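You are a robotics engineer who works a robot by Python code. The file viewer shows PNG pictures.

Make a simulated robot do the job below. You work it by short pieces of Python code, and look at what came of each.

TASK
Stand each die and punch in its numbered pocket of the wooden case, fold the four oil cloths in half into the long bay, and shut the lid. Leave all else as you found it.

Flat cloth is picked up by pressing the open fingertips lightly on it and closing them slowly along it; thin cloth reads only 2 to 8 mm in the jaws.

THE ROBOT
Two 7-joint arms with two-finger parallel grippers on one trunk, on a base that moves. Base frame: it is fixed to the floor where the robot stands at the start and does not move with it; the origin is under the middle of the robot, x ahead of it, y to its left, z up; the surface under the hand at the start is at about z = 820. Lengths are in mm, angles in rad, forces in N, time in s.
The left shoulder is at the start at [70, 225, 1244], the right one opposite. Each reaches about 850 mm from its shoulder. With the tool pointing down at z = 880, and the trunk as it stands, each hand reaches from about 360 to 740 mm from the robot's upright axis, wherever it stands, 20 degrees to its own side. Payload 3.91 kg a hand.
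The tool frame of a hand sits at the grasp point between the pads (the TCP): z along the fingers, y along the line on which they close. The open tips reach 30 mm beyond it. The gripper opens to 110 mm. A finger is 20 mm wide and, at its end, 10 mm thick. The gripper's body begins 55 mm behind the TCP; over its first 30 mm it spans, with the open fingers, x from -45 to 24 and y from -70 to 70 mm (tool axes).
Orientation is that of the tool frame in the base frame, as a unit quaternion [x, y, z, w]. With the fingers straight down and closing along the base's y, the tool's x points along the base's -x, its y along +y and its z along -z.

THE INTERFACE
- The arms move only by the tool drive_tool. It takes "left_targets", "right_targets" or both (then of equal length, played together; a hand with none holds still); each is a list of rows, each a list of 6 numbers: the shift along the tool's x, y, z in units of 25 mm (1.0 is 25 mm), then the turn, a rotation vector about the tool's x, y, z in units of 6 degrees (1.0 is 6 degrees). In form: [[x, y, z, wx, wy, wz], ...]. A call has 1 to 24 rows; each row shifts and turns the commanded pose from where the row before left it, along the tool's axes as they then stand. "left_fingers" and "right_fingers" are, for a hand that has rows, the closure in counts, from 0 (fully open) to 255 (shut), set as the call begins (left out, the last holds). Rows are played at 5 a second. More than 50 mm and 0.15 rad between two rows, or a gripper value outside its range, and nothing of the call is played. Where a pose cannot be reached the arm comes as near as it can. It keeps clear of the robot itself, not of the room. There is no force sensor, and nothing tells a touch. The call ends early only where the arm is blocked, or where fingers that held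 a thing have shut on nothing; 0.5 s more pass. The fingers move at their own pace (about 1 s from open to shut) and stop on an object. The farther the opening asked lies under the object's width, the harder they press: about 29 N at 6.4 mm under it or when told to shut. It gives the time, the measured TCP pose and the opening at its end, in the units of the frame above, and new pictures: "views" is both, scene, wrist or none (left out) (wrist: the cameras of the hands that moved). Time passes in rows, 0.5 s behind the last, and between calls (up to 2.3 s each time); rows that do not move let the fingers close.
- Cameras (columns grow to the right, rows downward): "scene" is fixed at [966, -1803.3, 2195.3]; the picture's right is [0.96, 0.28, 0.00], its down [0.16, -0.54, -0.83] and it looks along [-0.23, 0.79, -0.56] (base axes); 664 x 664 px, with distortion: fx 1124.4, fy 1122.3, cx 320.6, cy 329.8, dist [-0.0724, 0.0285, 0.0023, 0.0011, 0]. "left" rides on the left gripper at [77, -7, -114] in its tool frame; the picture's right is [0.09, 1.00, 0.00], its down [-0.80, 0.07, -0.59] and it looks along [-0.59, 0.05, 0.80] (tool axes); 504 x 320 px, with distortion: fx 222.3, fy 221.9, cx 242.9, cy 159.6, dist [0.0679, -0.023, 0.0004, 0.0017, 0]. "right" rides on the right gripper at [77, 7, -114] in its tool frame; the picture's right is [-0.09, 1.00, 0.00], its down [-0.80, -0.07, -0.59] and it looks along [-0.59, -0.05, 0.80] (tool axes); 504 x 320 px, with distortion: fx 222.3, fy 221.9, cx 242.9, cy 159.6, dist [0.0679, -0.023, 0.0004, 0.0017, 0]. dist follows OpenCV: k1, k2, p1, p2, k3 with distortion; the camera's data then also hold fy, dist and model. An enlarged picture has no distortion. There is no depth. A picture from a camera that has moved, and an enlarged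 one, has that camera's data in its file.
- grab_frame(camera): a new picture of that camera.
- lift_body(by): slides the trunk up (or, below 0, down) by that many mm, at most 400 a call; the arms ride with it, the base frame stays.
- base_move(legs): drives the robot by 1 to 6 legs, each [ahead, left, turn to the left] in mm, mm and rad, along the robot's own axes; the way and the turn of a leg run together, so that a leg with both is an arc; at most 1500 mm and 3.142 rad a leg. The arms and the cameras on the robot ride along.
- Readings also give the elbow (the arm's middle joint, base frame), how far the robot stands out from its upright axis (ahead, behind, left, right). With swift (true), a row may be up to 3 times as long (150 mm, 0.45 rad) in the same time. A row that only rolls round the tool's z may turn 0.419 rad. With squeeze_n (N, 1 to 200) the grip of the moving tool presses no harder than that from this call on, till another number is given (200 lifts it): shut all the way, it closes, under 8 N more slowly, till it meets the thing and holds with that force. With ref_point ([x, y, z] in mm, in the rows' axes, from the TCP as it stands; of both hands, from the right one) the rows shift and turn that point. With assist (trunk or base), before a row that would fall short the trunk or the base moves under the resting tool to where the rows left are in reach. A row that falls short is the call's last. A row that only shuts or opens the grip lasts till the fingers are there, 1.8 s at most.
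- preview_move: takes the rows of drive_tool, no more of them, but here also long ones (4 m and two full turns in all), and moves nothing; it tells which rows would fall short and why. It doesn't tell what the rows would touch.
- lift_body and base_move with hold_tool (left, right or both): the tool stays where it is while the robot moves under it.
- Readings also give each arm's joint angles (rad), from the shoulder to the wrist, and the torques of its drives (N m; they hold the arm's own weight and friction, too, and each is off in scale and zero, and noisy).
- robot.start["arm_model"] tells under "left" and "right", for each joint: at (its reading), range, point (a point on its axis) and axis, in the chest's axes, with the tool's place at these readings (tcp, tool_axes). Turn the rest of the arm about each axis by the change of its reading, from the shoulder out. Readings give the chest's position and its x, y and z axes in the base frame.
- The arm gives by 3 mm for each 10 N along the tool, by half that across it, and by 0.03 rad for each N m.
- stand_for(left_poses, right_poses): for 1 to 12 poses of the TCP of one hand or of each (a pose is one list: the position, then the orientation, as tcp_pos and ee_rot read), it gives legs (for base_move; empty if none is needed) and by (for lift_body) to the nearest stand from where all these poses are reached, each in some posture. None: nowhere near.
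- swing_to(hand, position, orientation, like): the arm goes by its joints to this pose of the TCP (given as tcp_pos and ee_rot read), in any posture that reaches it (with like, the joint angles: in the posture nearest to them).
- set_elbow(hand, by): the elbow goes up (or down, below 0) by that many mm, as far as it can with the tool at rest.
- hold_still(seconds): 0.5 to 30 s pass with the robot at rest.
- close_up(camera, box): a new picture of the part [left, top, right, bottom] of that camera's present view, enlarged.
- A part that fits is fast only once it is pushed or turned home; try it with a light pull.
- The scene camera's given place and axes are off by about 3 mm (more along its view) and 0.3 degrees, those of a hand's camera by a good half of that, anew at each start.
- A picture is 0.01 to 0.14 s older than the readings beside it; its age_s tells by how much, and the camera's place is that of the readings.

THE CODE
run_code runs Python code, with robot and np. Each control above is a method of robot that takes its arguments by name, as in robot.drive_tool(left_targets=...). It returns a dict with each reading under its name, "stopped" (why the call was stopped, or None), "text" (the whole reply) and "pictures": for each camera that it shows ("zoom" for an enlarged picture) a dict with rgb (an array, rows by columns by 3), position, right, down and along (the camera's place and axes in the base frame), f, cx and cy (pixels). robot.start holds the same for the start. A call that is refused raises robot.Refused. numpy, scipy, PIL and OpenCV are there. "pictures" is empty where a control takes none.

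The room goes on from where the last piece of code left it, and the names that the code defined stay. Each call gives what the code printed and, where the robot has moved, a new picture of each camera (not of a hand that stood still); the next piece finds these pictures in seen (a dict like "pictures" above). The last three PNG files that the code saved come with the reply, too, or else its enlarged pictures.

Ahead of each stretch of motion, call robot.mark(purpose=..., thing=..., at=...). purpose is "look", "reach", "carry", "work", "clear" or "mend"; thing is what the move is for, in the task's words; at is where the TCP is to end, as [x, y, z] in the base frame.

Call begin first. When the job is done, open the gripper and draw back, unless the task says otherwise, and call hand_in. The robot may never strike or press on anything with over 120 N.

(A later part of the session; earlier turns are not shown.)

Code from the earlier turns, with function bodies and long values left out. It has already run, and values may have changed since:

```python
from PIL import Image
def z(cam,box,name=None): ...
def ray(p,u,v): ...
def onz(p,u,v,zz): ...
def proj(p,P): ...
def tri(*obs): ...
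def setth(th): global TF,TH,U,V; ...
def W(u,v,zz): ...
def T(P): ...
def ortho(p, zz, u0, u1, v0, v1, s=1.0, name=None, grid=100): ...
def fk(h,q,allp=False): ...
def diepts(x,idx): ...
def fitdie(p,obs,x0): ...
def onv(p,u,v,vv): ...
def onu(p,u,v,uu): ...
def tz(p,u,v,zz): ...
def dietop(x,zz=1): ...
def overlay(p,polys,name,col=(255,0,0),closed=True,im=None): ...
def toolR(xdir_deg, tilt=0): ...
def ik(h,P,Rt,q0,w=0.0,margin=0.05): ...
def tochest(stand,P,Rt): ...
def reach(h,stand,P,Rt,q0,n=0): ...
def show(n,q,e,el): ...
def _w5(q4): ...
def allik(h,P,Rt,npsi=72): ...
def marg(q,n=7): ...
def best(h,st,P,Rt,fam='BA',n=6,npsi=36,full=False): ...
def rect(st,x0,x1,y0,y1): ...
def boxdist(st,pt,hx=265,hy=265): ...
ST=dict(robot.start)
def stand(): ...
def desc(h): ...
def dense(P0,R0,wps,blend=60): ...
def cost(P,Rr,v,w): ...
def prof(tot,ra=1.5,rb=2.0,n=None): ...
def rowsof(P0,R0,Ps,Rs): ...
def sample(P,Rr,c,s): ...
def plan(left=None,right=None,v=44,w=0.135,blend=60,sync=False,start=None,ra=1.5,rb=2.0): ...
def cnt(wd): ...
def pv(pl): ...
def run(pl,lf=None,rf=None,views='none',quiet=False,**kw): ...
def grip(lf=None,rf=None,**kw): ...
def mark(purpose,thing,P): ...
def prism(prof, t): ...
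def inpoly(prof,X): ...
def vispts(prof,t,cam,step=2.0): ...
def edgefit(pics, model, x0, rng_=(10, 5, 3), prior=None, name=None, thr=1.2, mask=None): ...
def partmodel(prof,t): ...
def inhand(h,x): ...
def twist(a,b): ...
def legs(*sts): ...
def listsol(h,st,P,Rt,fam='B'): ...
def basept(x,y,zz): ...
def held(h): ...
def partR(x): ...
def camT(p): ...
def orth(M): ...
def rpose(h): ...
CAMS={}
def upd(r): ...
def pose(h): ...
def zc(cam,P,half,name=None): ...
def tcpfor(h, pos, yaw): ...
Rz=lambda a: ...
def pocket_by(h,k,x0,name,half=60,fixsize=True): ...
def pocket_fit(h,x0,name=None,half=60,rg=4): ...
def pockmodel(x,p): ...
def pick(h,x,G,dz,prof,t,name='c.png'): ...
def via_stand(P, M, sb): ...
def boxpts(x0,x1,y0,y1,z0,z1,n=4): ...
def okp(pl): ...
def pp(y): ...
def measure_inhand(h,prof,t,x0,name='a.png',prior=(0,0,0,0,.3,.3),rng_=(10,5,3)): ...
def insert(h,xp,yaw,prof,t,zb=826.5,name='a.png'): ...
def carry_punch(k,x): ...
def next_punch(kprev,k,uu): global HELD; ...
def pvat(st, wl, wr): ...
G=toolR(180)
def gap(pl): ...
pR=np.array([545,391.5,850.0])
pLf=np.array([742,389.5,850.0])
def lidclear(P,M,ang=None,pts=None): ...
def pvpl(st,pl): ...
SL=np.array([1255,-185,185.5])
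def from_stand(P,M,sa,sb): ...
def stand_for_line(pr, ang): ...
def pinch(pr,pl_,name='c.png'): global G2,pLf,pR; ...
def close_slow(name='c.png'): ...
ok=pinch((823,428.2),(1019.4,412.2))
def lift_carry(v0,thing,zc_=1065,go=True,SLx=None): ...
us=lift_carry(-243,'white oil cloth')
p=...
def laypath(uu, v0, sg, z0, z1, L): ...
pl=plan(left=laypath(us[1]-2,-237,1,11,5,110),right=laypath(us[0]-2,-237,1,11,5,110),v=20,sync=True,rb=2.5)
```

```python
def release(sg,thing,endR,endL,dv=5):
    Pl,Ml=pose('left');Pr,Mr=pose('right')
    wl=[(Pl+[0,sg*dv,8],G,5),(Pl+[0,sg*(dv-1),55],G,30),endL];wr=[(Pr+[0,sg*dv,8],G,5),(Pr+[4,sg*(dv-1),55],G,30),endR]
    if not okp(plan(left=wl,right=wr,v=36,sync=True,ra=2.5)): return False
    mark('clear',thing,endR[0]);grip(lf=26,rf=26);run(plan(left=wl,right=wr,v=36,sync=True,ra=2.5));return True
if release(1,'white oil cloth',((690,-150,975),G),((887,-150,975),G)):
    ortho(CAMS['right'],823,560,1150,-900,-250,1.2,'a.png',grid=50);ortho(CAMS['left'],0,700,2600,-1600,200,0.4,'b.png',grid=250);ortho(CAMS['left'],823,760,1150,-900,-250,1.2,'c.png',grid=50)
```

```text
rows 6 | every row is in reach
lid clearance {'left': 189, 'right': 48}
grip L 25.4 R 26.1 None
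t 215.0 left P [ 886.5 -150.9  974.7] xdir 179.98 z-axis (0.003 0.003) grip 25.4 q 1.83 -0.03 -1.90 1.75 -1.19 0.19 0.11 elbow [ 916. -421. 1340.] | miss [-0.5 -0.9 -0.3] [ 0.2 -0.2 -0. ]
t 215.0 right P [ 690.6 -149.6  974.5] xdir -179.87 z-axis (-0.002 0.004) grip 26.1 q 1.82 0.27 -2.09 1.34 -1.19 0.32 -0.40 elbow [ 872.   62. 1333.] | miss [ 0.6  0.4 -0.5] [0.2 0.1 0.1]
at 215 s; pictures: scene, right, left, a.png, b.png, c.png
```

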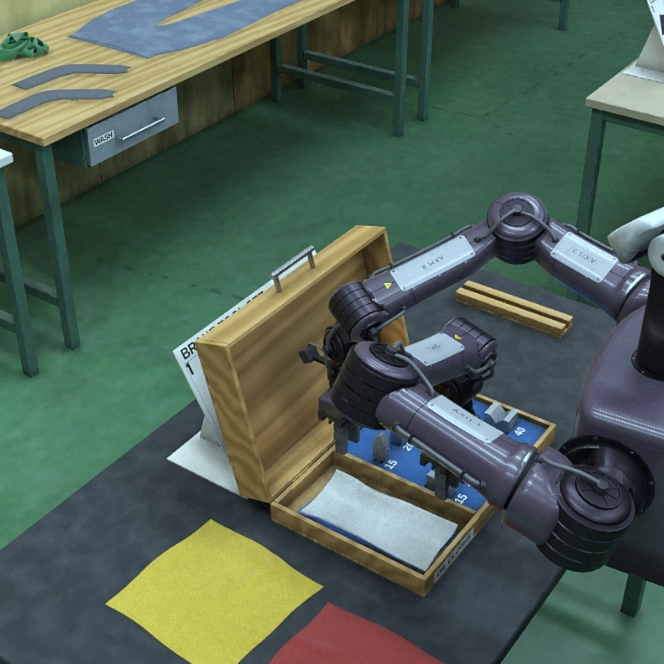

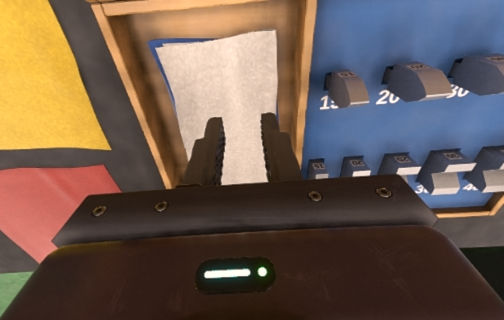

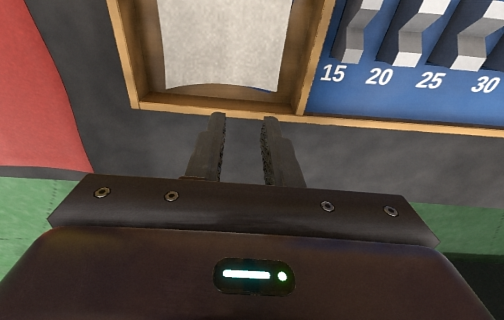

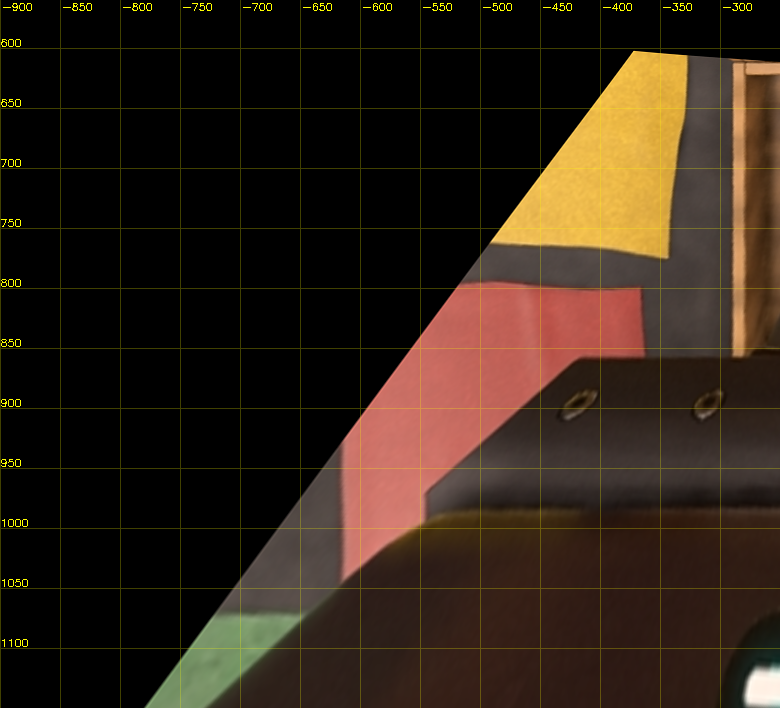

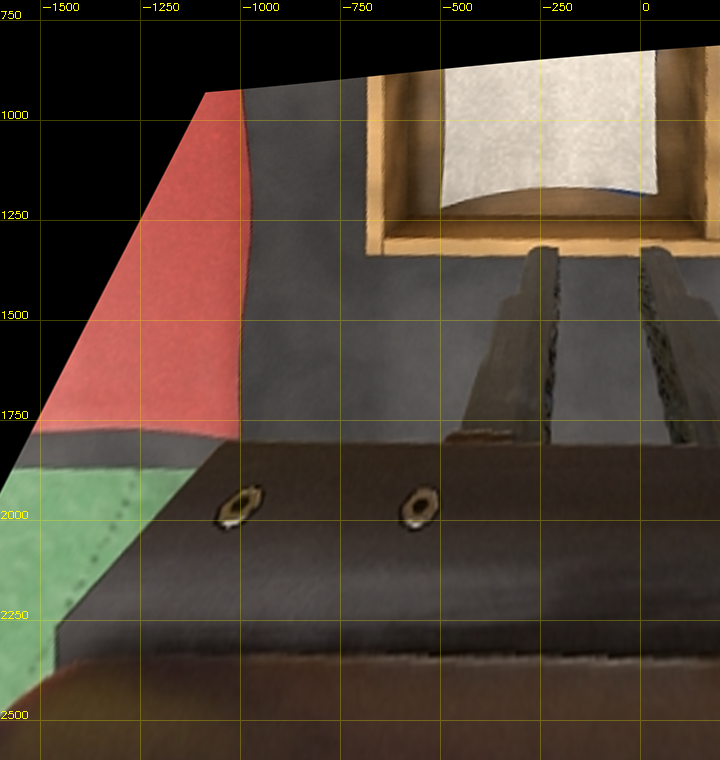

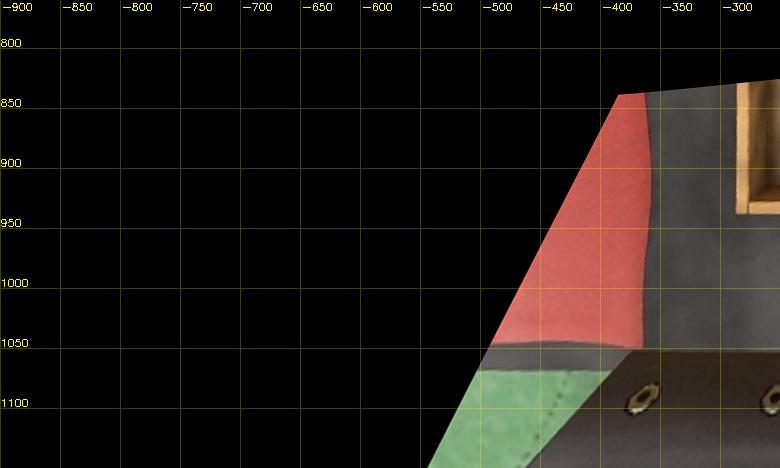

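```python
s=stand();mark('reach','red oil cloth',(823,-490,849))
r=upd(robot.base_move(legs=legs((s[0]+133,s[1]-338,s[2]))));print(r['stopped'],r.get('cut short'),stand());print(desc('left'));print(desc('right'))
ortho(CAMS['right'],823,740,1120,-850,-310,1.6,'a.png',grid=50);ortho(CAMS['left'],823,880,1120,-850,-310,1.6,'b.png',grid=50)
```

```text
None None [1390.5 -531.7  185.9 1270.5]
left P [1020.9 -492.3  975.5] xdir -179.70 z-axis (0.003 0.004) grip 25.4 q 1.83 -0.03 -1.90 1.76 -1.19 0.19 0.11 elbow [1051. -762. 1341.]
right P [ 825.  -493.   975.1] xdir -179.53 z-axis (-0.003 0.004) grip 26.1 q 1.82 0.27 -2.09 1.34 -1.19 0.32 -0.40 elbow [1004. -280. 1333.]
at 218 s; pictures: scene, right, left, a.png, b.png
```

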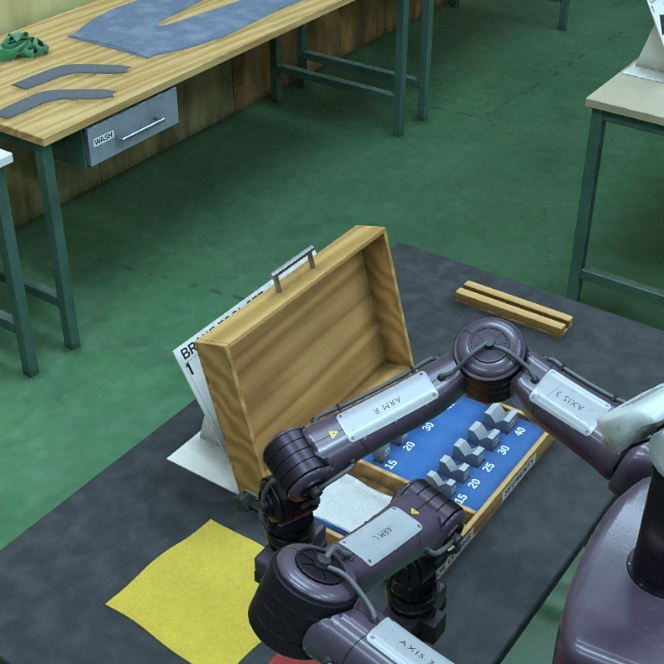

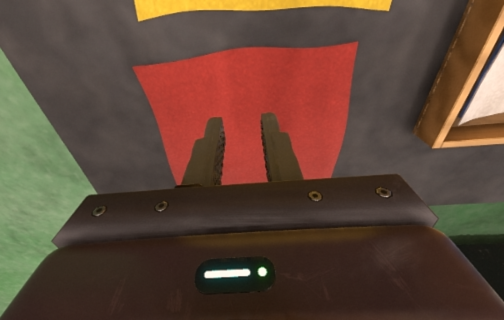

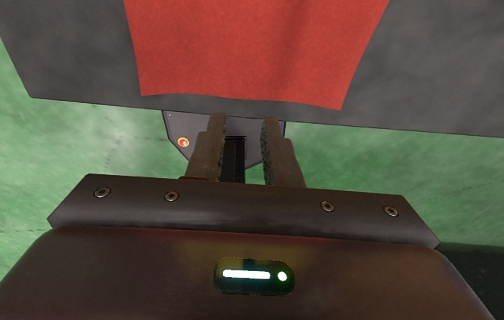

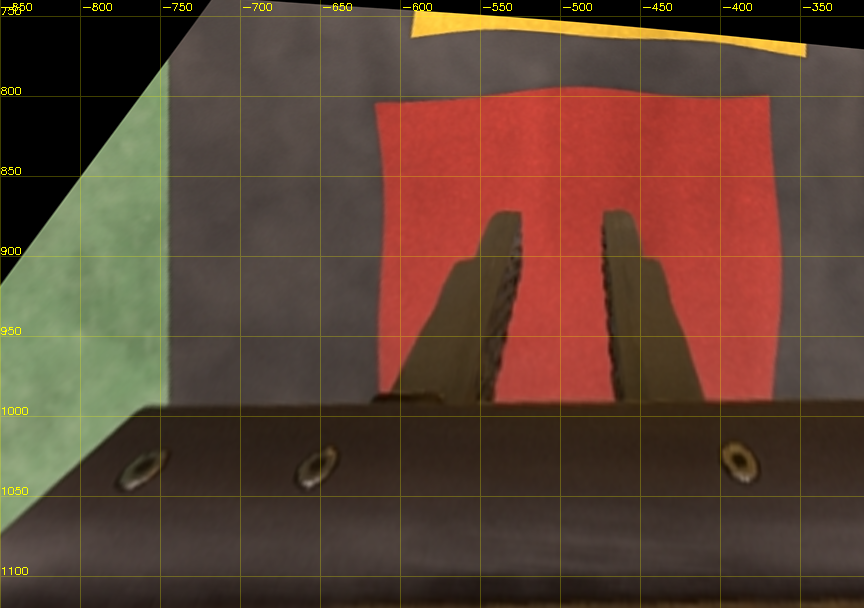

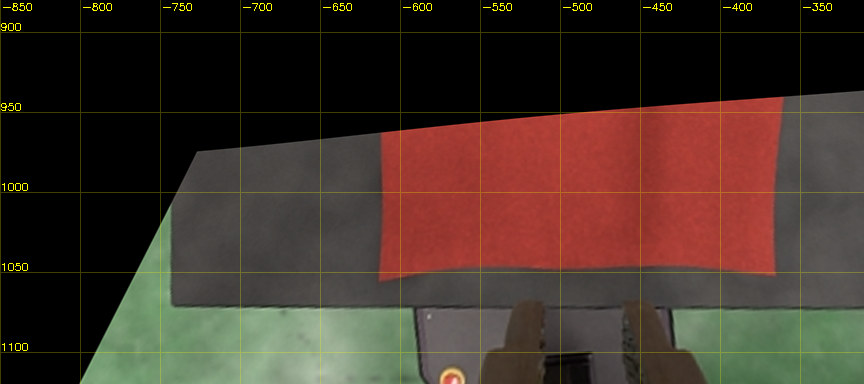

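```python
ok=pinch((822,-490.3),(1019,-489.2));print(ok)
```

```text
rows 7 | every row is in reach
lid clearance {'left': 373, 'right': 236}
t 219.5 left P [1019.5 -488.5  851.1] xdir -179.78 z-axis (-0.002 -0.002) grip 38.3 q 1.58 -0.14 -2.11 1.55 -1.03 0.02 0.02 elbow [1044. -733. 1263.] | miss [0.5 0.7 2.8] [-0.1  0.1 -0.1]
t 219.5 right P [ 821.3 -490.2  850.4] xdir -179.64 z-axis (-0.007 0.001) grip 38.2 q 1.56 0.18 -2.17 1.13 -1.01 0.22 -0.46 elbow [ 997. -305. 1257.] | miss [-0.7  0.1  2.8] [0.1 0.4 0. ]
give [np.float64(2.848572589016385), np.float64(2.7753564406772284)]
None 224.1
left P [1018.5 -488.5  851.3] xdir -179.89 z-axis (-0.002 0.002) grip 2.5 q 1.59 -0.14 -2.12 1.55 -1.02 0.03 0.02 elbow [1044. -732. 1266.]
right P [ 821.5 -490.6  850.3] xdir -179.86 z-axis (-0.006 -0.004) grip 10.4 q 1.56 0.19 -2.16 1.14 -1.01 0.22 -0.46 elbow [ 996. -303. 1256.]
True
at 224 s; pictures: scene, right, left, a.png, b.png, c.png
```

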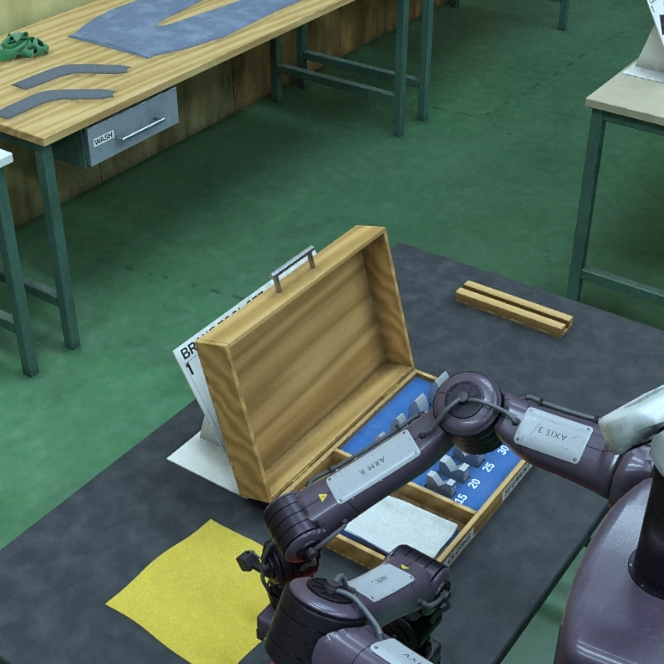

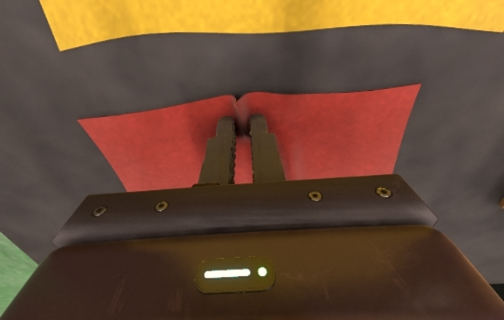

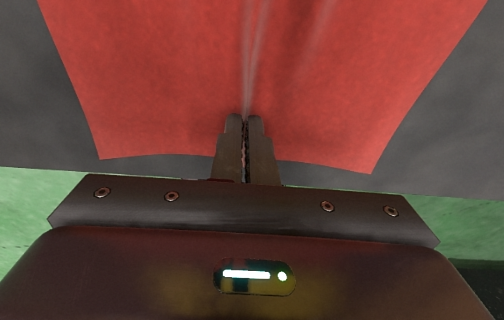

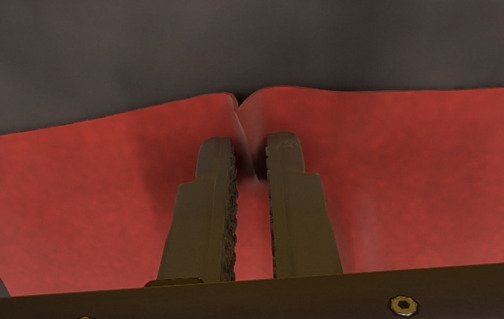

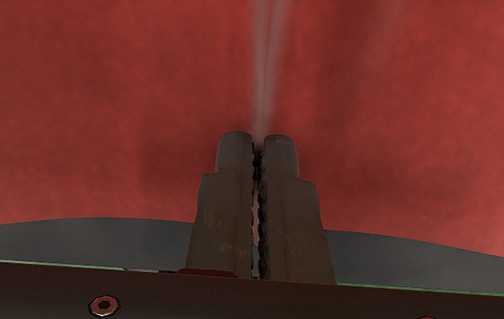

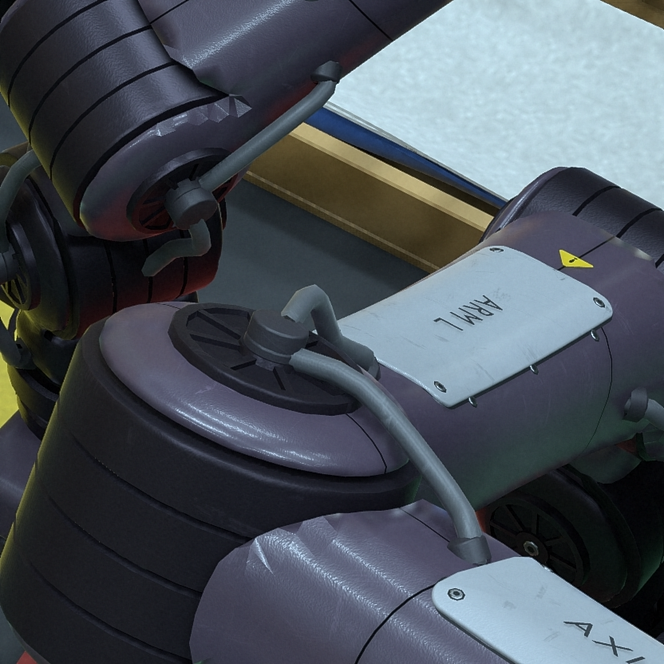

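```python
grip(lf=0,rf=0,squeeze_n=200)
zc('right',pR-[0,0,28],120,'a.png');print(desc('right'))
lift_carry(-112,'red oil cloth',zc_=1025,go=False)
```

```text
grip L 2.2 R 3.2 None
right P [ 821.4 -490.   850.5] xdir -179.96 z-axis (-0.002 -0.003) grip 3.2 q 1.56 0.19 -2.16 1.13 -1.01 0.23 -0.46 elbow [ 996. -304. 1256.]
rows 9 | every row is in reach
lid clearance {'left': 374, 'right': 234}
at 225 s; pictures: scene, right, a.png
```

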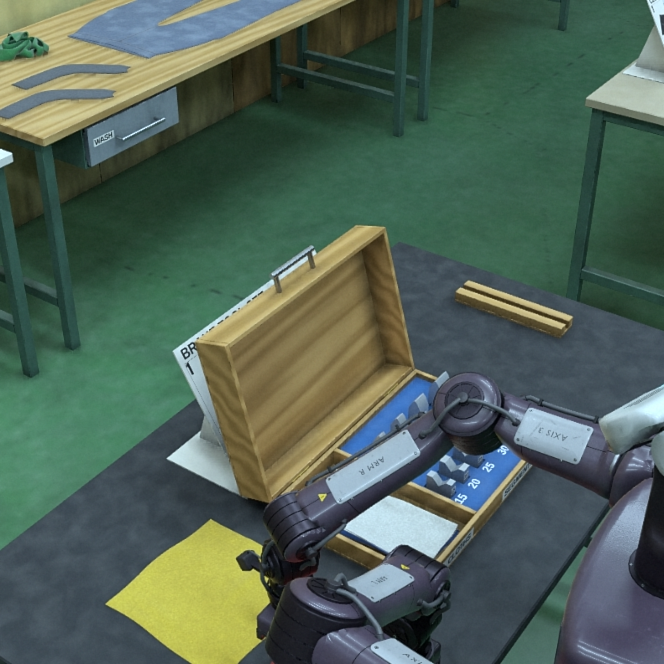

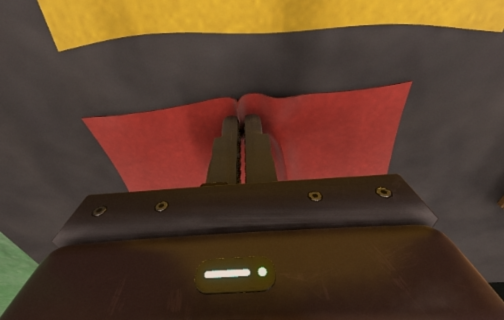

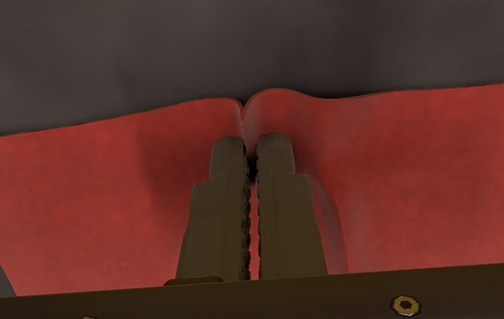

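```python
us=lift_carry(-114,'red oil cloth',zc_=1030)
zc('right',pose('right')[0]-[0,0,70],110,'a.png');zc('left',pose('left')[0]-[0,0,70],110,'b.png')
if us and min(ST['left_grip_width'],ST['right_grip_width'])>1.2:
    mark('carry','red oil cloth',(us[0],-222,885))
    r=upd(robot.base_move(legs=legs(SL)));print(r['stopped'],r.get('cut short'),stand());print(desc('left'));print(desc('right'))
    p=zc('scene',(767,-140,920),125,'c.png');zc('right',(680,-140,900),130,'a.png');ortho(CAMS['left'],842,740,940,-290,-60,3,'b.png',grid=50)
```

```text
rows 9 | every row is in reach
lid clearance {'left': 374, 'right': 235}
t 227.2 left P [1002.7 -463.6 1030. ] xdir -179.39 z-axis (-0.001 -0.004) grip 2.2 q 1.97 -0.12 -1.86 1.65 -1.21 0.36 0.11 elbow [1064. -736. 1380.] | miss [-0.3  0.   0. ] [-0.2  0.   0.2]
t 227.2 right P [ 805.6 -464.4 1030.2] xdir -179.34 z-axis (0.009 0.001) grip 2.7 q 1.92 0.31 -2.08 1.30 -1.27 0.42 -0.51 elbow [1013. -267. 1360.] | miss [-0.4  0.6  0.2] [ 0.  -0.5  0.2]
None None [1255.2 -180.5  186.1 1270.6]
left P [ 867.6 -114.5 1029.5] xdir -179.28 z-axis (-0.001 -0.004) grip 2.2 q 1.97 -0.12 -1.86 1.64 -1.21 0.36 0.11 elbow [ 929. -386. 1380.]
right P [ 670.9 -116.1 1029.7] xdir -179.18 z-axis (0.002 0.000) grip 2.7 q 1.92 0.32 -2.08 1.31 -1.27 0.41 -0.51 elbow [ 878.   84. 1360.]
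at 233 s; pictures: scene, right, left, c.png, a.png, b.png
```

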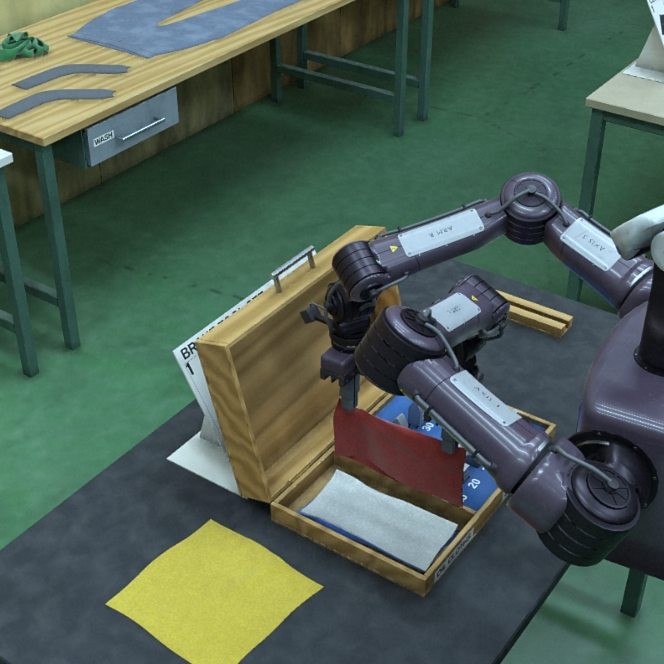

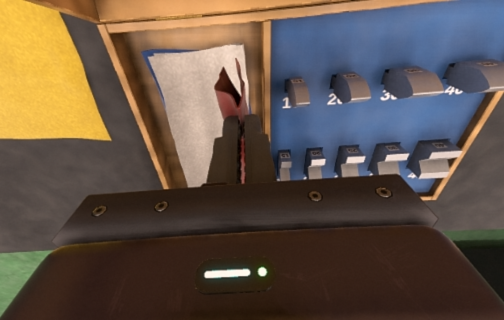

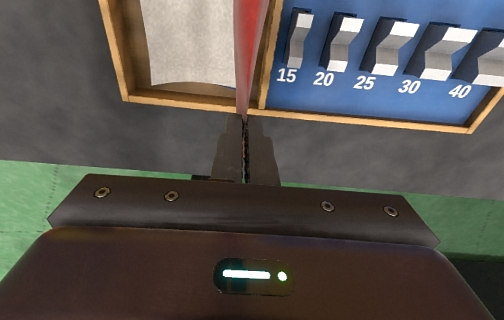

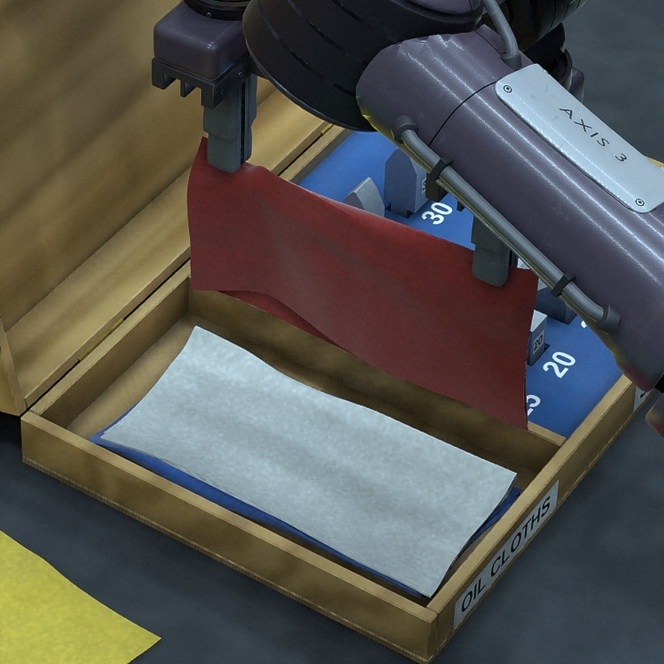

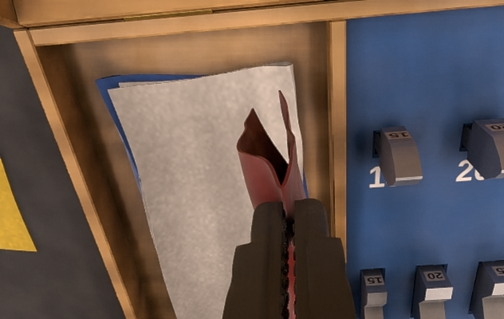

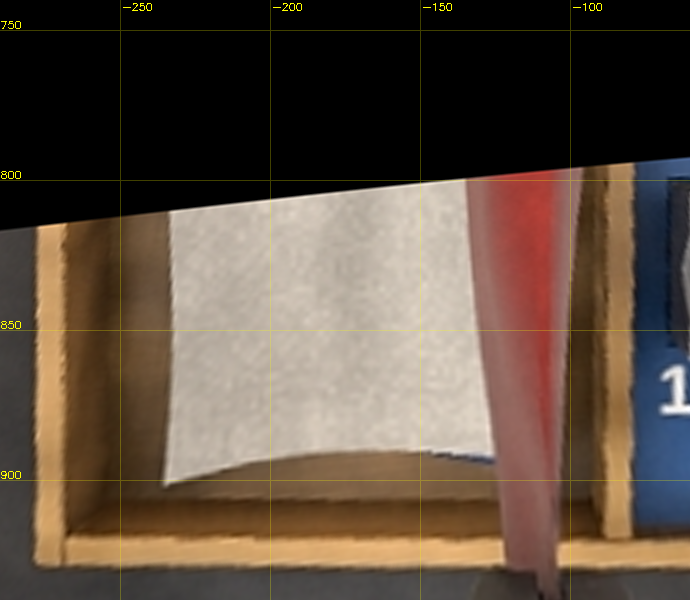

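```python
p1=zc('scene',(690,-116,950),50,'c.png');p2=zc('right',(655,-120,940),55,'a.png');p3=zc('left',(830,-116,990),90,'b.png')
print([onv(p,*q,-113) for q in[(191,290),(255,291),(340,348),(527,430),(205,137),(537,270)]])
```

```text
[array([ 638.4, -113. ,  873.4]), array([ 690.1, -113. ,  898.2]), array([ 757.6, -113. ,  882.7]), array([ 897.9, -113. ,  885.9]), array([ 648.3, -113. , 1009. ]), array([ 894.3, -113. , 1016.6])]
at 233 s; pictures: c.png, a.png, b.png
```

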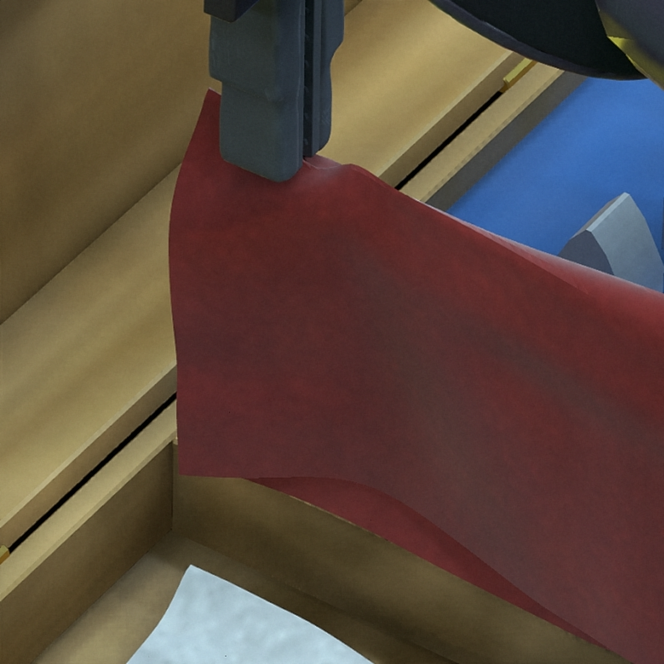

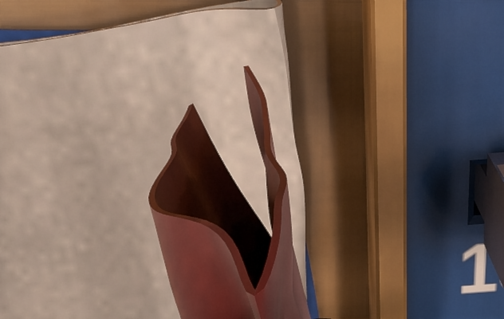

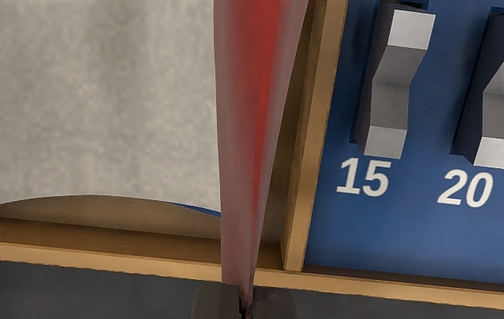

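```python
pl=plan(left=laypath(us[1]-1,-107,-1,16,14,116),right=laypath(us[0]-1,-107,-1,16,14,116),v=18,sync=True,rb=2.5)
if okp(pl):
    r=run(pl)
    zc('scene',(767,-175,850),115,'c.png');zc('right',(671,-190,845),150,'a.png');zc('left',(868,-190,845),150,'b.png')
```

```text
rows 14 | every row is in reach
lid clearance {'left': 180, 'right': 15}
t 236.5 left P [ 866.3 -223.4  881.5] xdir -179.79 z-axis (-0.001 -0.004) grip 2.2 q 1.74 0.09 -2.18 1.77 -0.97 0.05 -0.04 elbow [ 913. -454. 1310.] | miss [-0.7 -0.4 -0.5] [-0.2  0.1  0.2]
t 236.5 right P [ 669.7 -224.5  882. ] xdir -179.72 z-axis (0.006 0.001) grip 2.7 q 1.55 -0.09 -2.15 0.82 -1.11 0.37 -0.47 elbow [ 870.  -37. 1256.] | miss [-0.3 -1.5  0. ] [ 0.  -0.3  0.3]
at 237 s; pictures: scene, right, left, c.png, a.png, b.png
```

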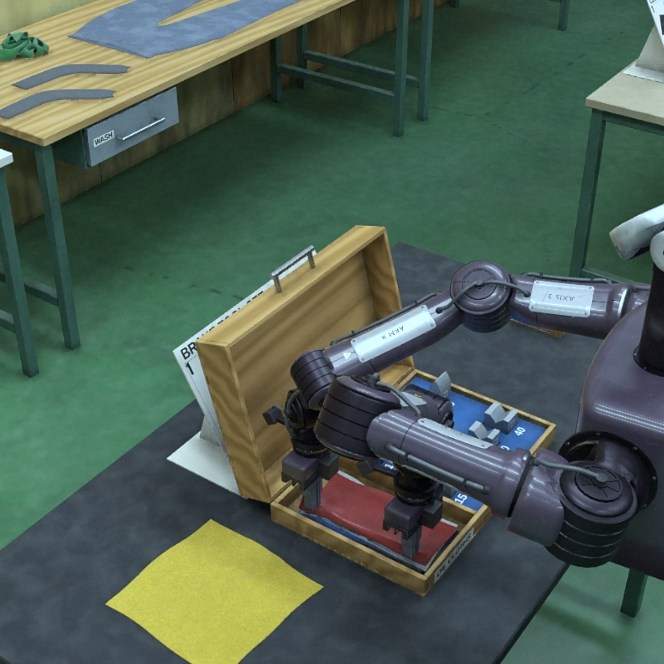

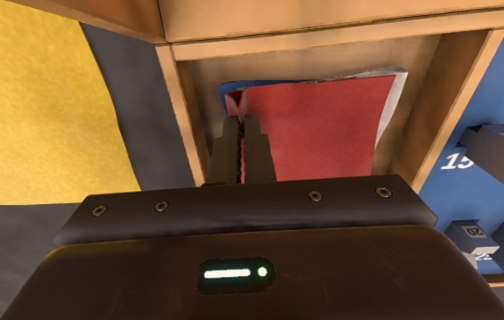

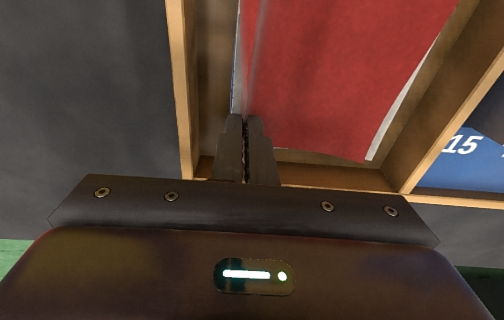

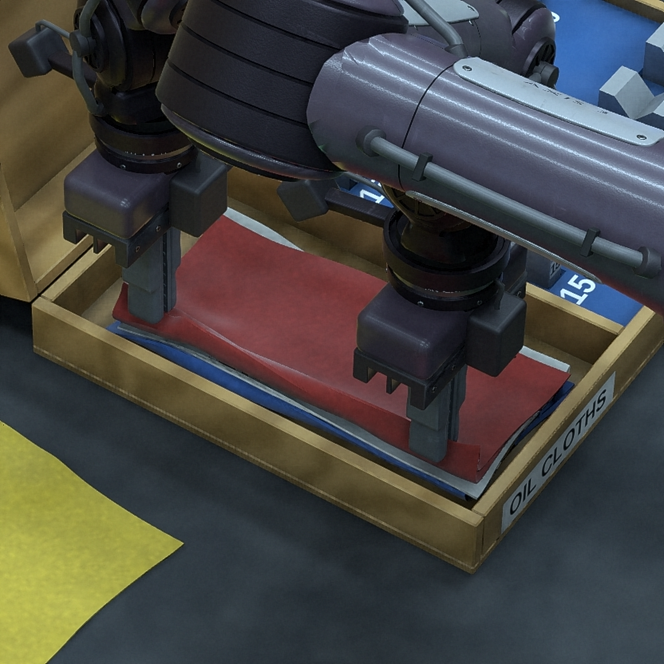

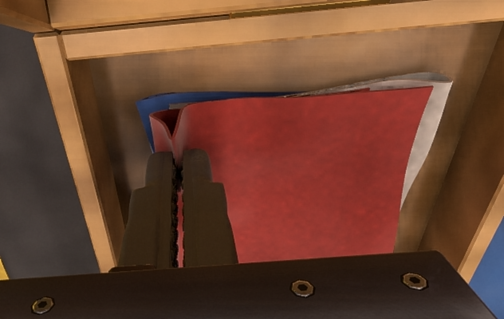

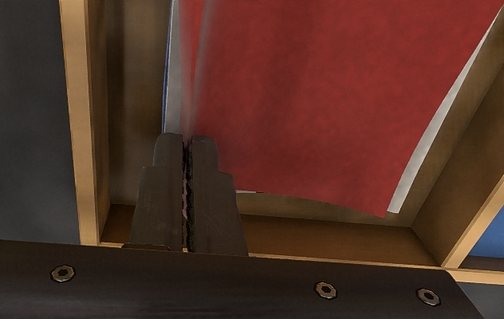

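```python
SY=np.array([1122,-385,195.]);Gy=toolR(175.6)
eR=via_stand((553,-453,995),Gy,SY);eL=via_stand((749,-468,995),Gy,SY);print(eR[0],eL[0])
s=stand()
def sweep(P,M,sts):
    o=[];a=stand()
    for b in sts:
        b=np.array(b,float);b[2]=a[2]+(b[2]-a[2]+180)%360-180
        for t in np.linspace(0,1,25): o.append(lidclear(*from_stand(P,M,stand(),a[:3]+t*(b[:3]-a[:3]))))
        a=b
    return min(o)
way=[(1252,-385,192),SY];print(sweep(*eR,way),sweep(*eR,[(1252,-300,190),(1180,-385,194),SY]))
if release(-1,'red oil cloth',eR,eL,dv=3):
    zc('right',(700,-175,845),130,'a.png');zc('left',(868,-175,845),130,'b.png')
    mark('reach','yellow oil cloth',(538,-452,849))
    r=upd(robot.base_move(legs=legs(*way)));print(r['stopped'],r.get('cut short'),stand());print(desc('left'));print(desc('right'))
    ortho(CAMS['right'],823,460,820,-650,-270,1.8,'c.png',grid=50)
```

```text
[ 682.5 -160.   995. ] [ 873.8 -205.   995. ]
27.704876212450145 26.892182815336618
rows 7 | every row is in reach
lid clearance {'left': 180, 'right': 11}
at 237 s; pictures: scene
```

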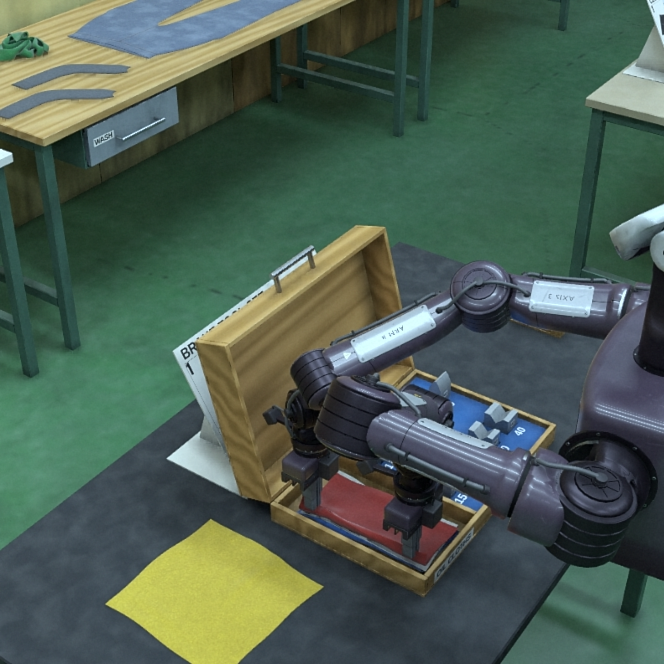

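```python
if release(-1,'red oil cloth',eR,eL,dv=1):
    zc('right',(700,-175,845),130,'a.png');zc('left',(868,-175,845),130,'b.png')
    mark('reach','yellow oil cloth',(538,-452,849))
    r=upd(robot.base_move(legs=legs(*way)));print(r['stopped'],r.get('cut short'),stand());print(desc('left'));print(desc('right'))
    ortho(CAMS['right'],823,460,820,-650,-270,1.8,'c.png',grid=50)
```

```text
rows 7 | every row is in reach
lid clearance {'left': 180, 'right': 13}
grip L 26.1 R 25.7 None
t 240.2 left P [ 873.3 -206.   994.8] xdir 166.64 z-axis (-0.001 0.003) grip 26.1 q 1.98 0.13 -2.01 1.91 -1.08 0.26 -0.16 elbow [ 934. -462. 1383.] | miss [-0.5 -1.  -0.2] [ 0.1  0.1 -0.1]
t 240.2 right P [ 682.8 -160.4  994.7] xdir 167.03 z-axis (-0.004 0.004) grip 25.7 q 1.80 0.23 -2.00 1.26 -1.28 0.32 -0.21 elbow [ 867.   57. 1330.] | miss [ 0.3 -0.4 -0.3] [0.2 0.2 0.3]
None None [1113.8 -389.9  194.7 1270.4]
left P [ 745.2 -470.6  994.6] xdir 175.25 z-axis (0.003 0.004) grip 26.1 q 1.98 0.14 -2.01 1.91 -1.08 0.26 -0.16 elbow [ 845. -715. 1383.]
right P [ 550.2 -454.1  994.8] xdir 175.72 z-axis (-0.000 0.005) grip 25.7 q 1.80 0.23 -2.00 1.26 -1.28 0.32 -0.21 elbow [ 699. -212. 1330.]
at 244 s; pictures: scene, right, left, a.png, b.png, c.png
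```

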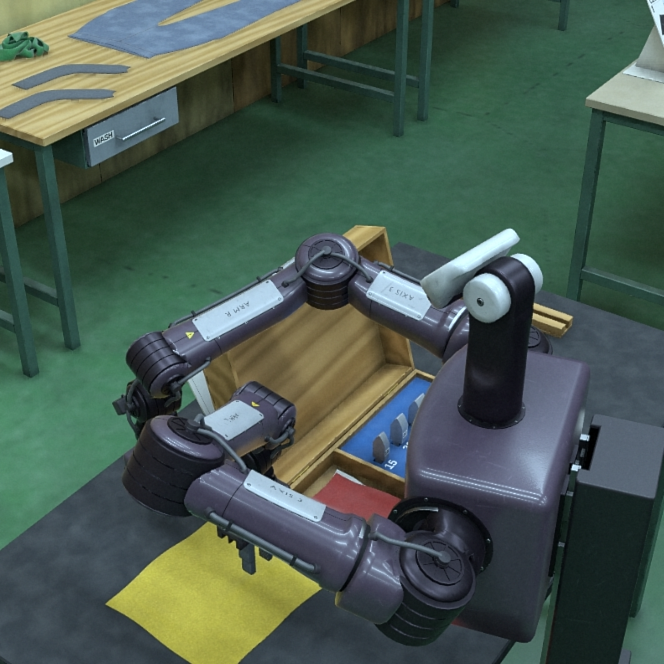

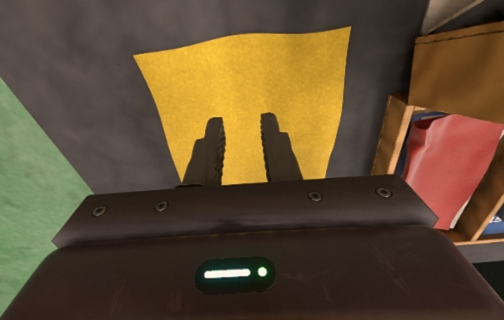

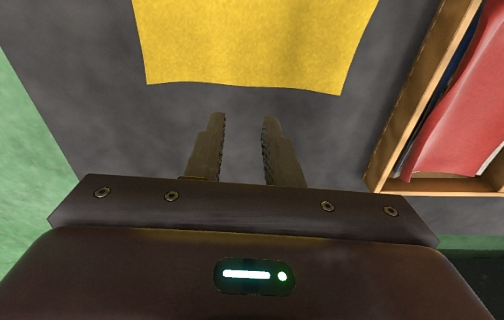

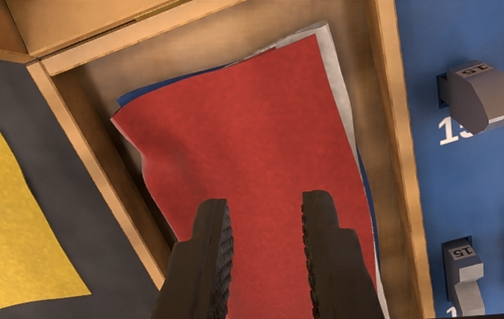

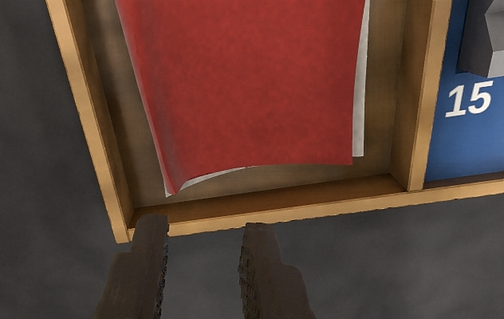

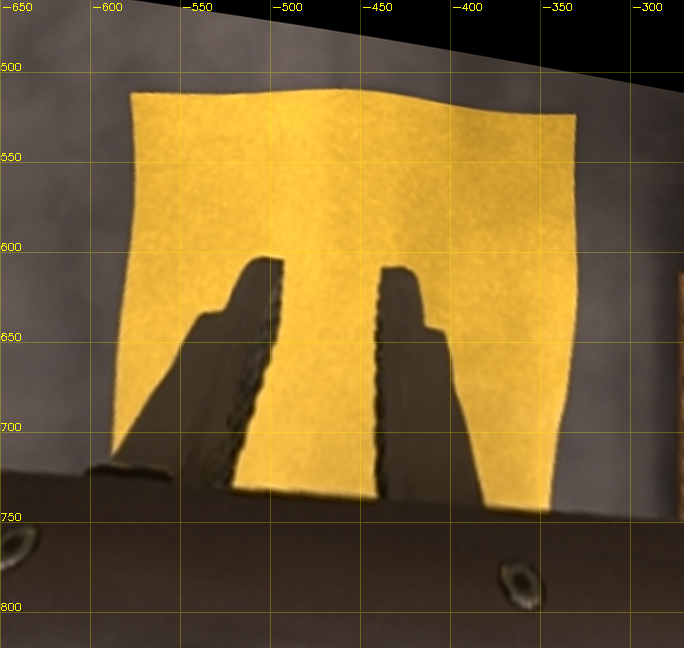

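```python
z('right',[380,90,504,240],'d.png');z('left',[380,40,504,200],'e.png')
ok=pinch((538,-453.5),(735,-466.5),name=None);print(ok)
Image.open('d.png').save('c.png')
```

```text
rows 8 | every row is in reach
lid clearance {'left': 163, 'right': 112}
t 245.4 left P [ 736.1 -466.3  851.4] xdir 176.33 z-axis (0.001 -0.003) grip 38.2 q 1.68 -0.01 -2.23 1.65 -0.91 0.06 -0.25 elbow [ 813. -679. 1291.] | miss [1.1 0.2 3.1] [-0.2 -0.1  0.1]
t 245.4 right P [ 538.2 -453.6  850.4] xdir 176.22 z-axis (-0.005 0.001) grip 37.6 q 1.51 0.12 -2.11 0.98 -1.07 0.24 -0.31 elbow [ 699. -246. 1243.] | miss [ 0.2 -0.1  2.8] [ 0.   0.3 -0. ]
give [np.float64(3.074932894500648), np.float64(2.779886748397189)]
None 249.3
left P [ 735.1 -465.7  851.3] xdir 176.33 z-axis (0.002 -0.000) grip 2.3 q 1.68 -0.01 -2.22 1.65 -0.91 0.06 -0.25 elbow [ 814. -680. 1291.]
right P [ 538.  -453.9  850.4] xdir 176.15 z-axis (-0.007 -0.001) grip 2.5 q 1.51 0.12 -2.11 0.98 -1.07 0.23 -0.30 elbow [ 699. -246. 1243.]
True
at 249 s; pictures: scene, right, left, a.png, b.png, c.png
```

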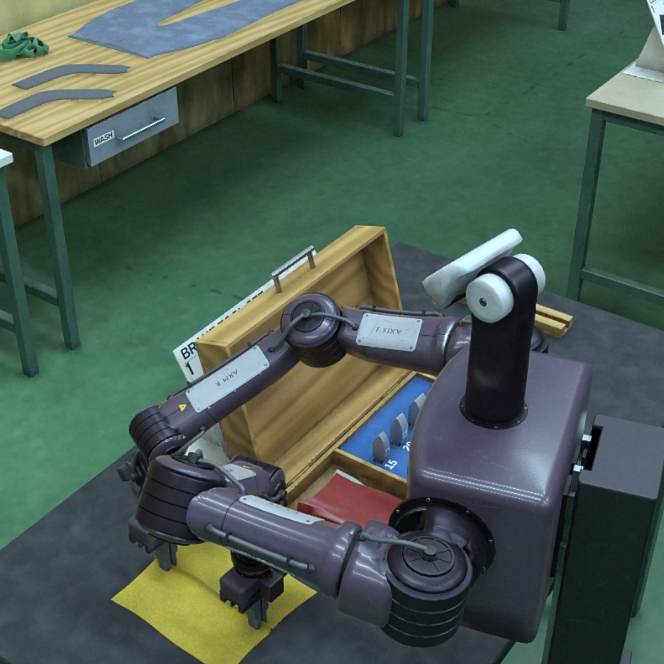

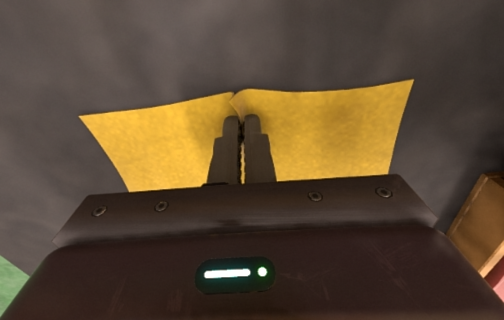

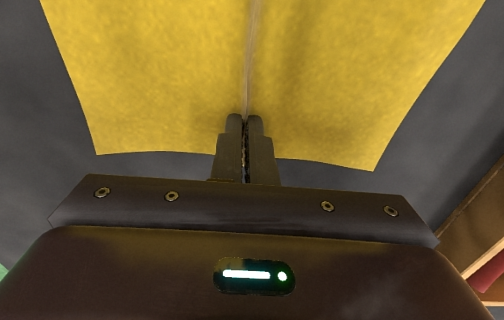

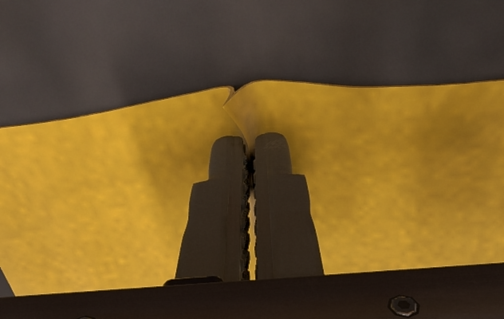

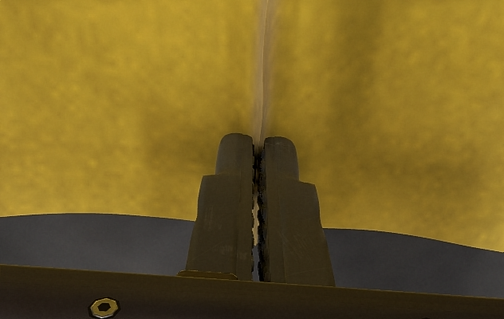

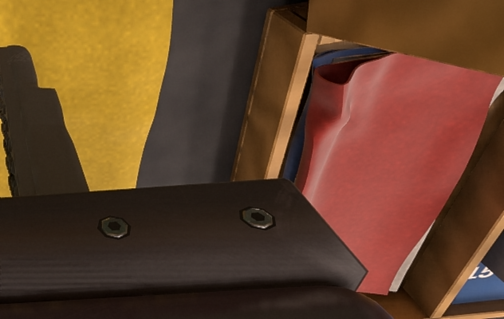

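```python
ps=zc('scene',(690,-200,855),48,'c.png')
pr_=zc('right',(680,-215,860),45,'a.png')
```

```text
at 249 s; pictures: c.png, a.png
```

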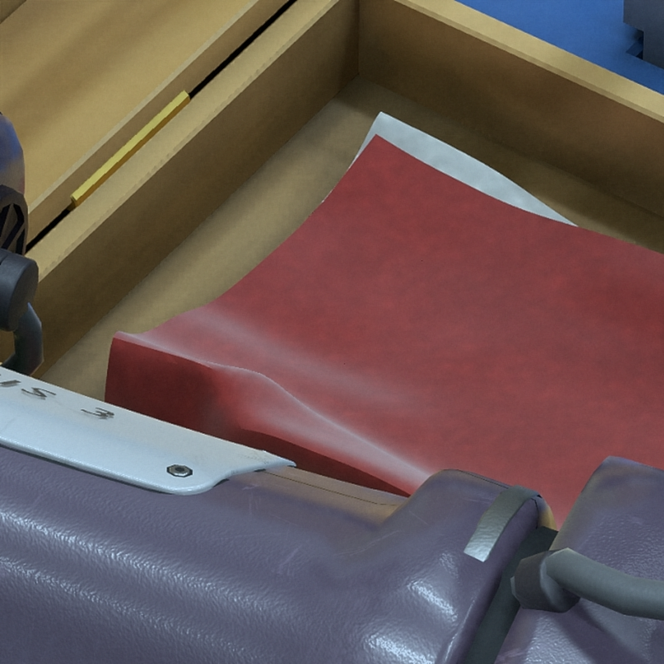

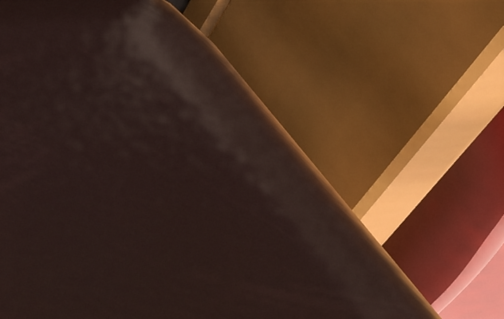

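```python
Image.open('e.png').save('a.png')
for zz in(860,865,870,875):
    print(zz,[tz(ps,*q,zz)[:2]+[2,-2] for q in[(115,334),(200,360),(250,370),(330,425),(245,430),(400,495)]])
print([tz(ps,*q,847)[:2]+[2,-2] for q in[(378,135),(570,225)]])
pf=robot.grab_frame(camera='right')['pictures']['right']
pr_=z('right',[444,150,504,270],'b.png')
```

```text
860 [array([ 649.1, -237.5]), array([ 671.9, -232.8]), array([ 684.2, -228.5]), array([ 711.7, -233. ]), array([ 695.6, -246.6]), array([ 739.6, -243.2])]
865 [array([ 652.3, -241.8]), array([ 675.1, -237.1]), array([ 687.3, -232.8]), array([ 714.7, -237.3]), array([ 698.6, -250.9]), array([ 742.5, -247.4])]
870 [array([ 655.5, -246. ]), array([ 678.2, -241.4]), array([ 690.4, -237.1]), array([ 717.7, -241.6]), array([ 701.7, -255.1]), array([ 745.4, -251.7])]
875 [array([ 658.8, -250.3]), array([ 681.4, -245.7]), array([ 693.5, -241.5]), array([ 720.6, -246. ]), array([ 704.7, -259.4]), array([ 748.3, -256. ])]
[array([ 652.1, -125.9]), array([ 712.1, -125.8])]
at 249 s; pictures: a.png, b.png
```

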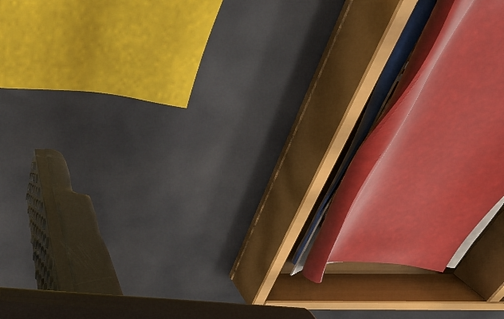

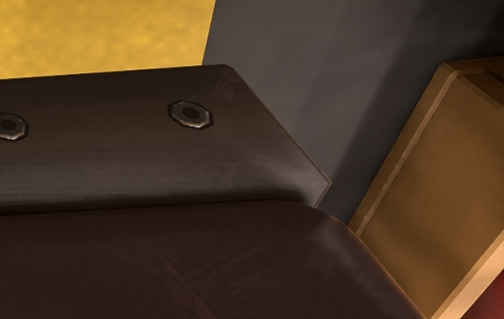

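```python
us=lift_carry(-236,'yellow oil cloth',zc_=1045)
way=[(1250,-375,188),SL]
print(sweep(*pose('right'),way))
if us and min(ST['left_grip_width'],ST['right_grip_width'])>1.2 and sweep(*pose('right'),way)>15:
    mark('carry','yellow oil cloth',(us[0],-125,888))
    r=upd(robot.base_move(legs=legs(*way)));print(r['stopped'],r.get('cut short'),stand());print(desc('left'));print(desc('right'))
    p=zc('scene',(767,-200,900),125,'c.png');pr1=zc('right',(665,-175,850),62,'a.png');pl1=zc('left',(880,-175,850),62,'b.png')
```

```text
rows 11 | every row is in reach
lid clearance {'left': 164, 'right': 112}
t 252.0 left P [ 740.3 -503.8 1045.3] xdir -170.89 z-axis (0.002 -0.001) grip 2.3 q 2.07 0.27 -1.94 1.95 -1.18 0.35 -0.00 elbow [ 869. -748. 1404.] | miss [ 0.1 -1.5  0.3] [-0.  -0.1 -0.1]
t 252.0 right P [ 544.1 -535.1 1045.6] xdir -170.79 z-axis (0.007 0.001) grip 2.2 q 1.89 -0.09 -2.12 0.92 -1.29 0.60 -0.46 elbow [ 729. -303. 1354.] | miss [-1.3 -1.   0.6] [ 0.1 -0.4 -0. ]
30.589759994006393
None None [1254.8 -185.7  185.9 1269.9]
left P [ 863.  -242.8 1045.1] xdir -179.88 z-axis (-0.000 0.003) grip 2.3 q 2.06 0.27 -1.94 1.96 -1.18 0.35 0.00 elbow [ 951. -504. 1403.]
right P [ 664.2 -241.6 1045.8] xdir -179.87 z-axis (0.007 -0.000) grip 2.2 q 1.89 -0.09 -2.12 0.93 -1.29 0.60 -0.46 elbow [ 883.  -41. 1354.]
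at 258 s; pictures: scene, right, left, c.png, a.png, b.png
```

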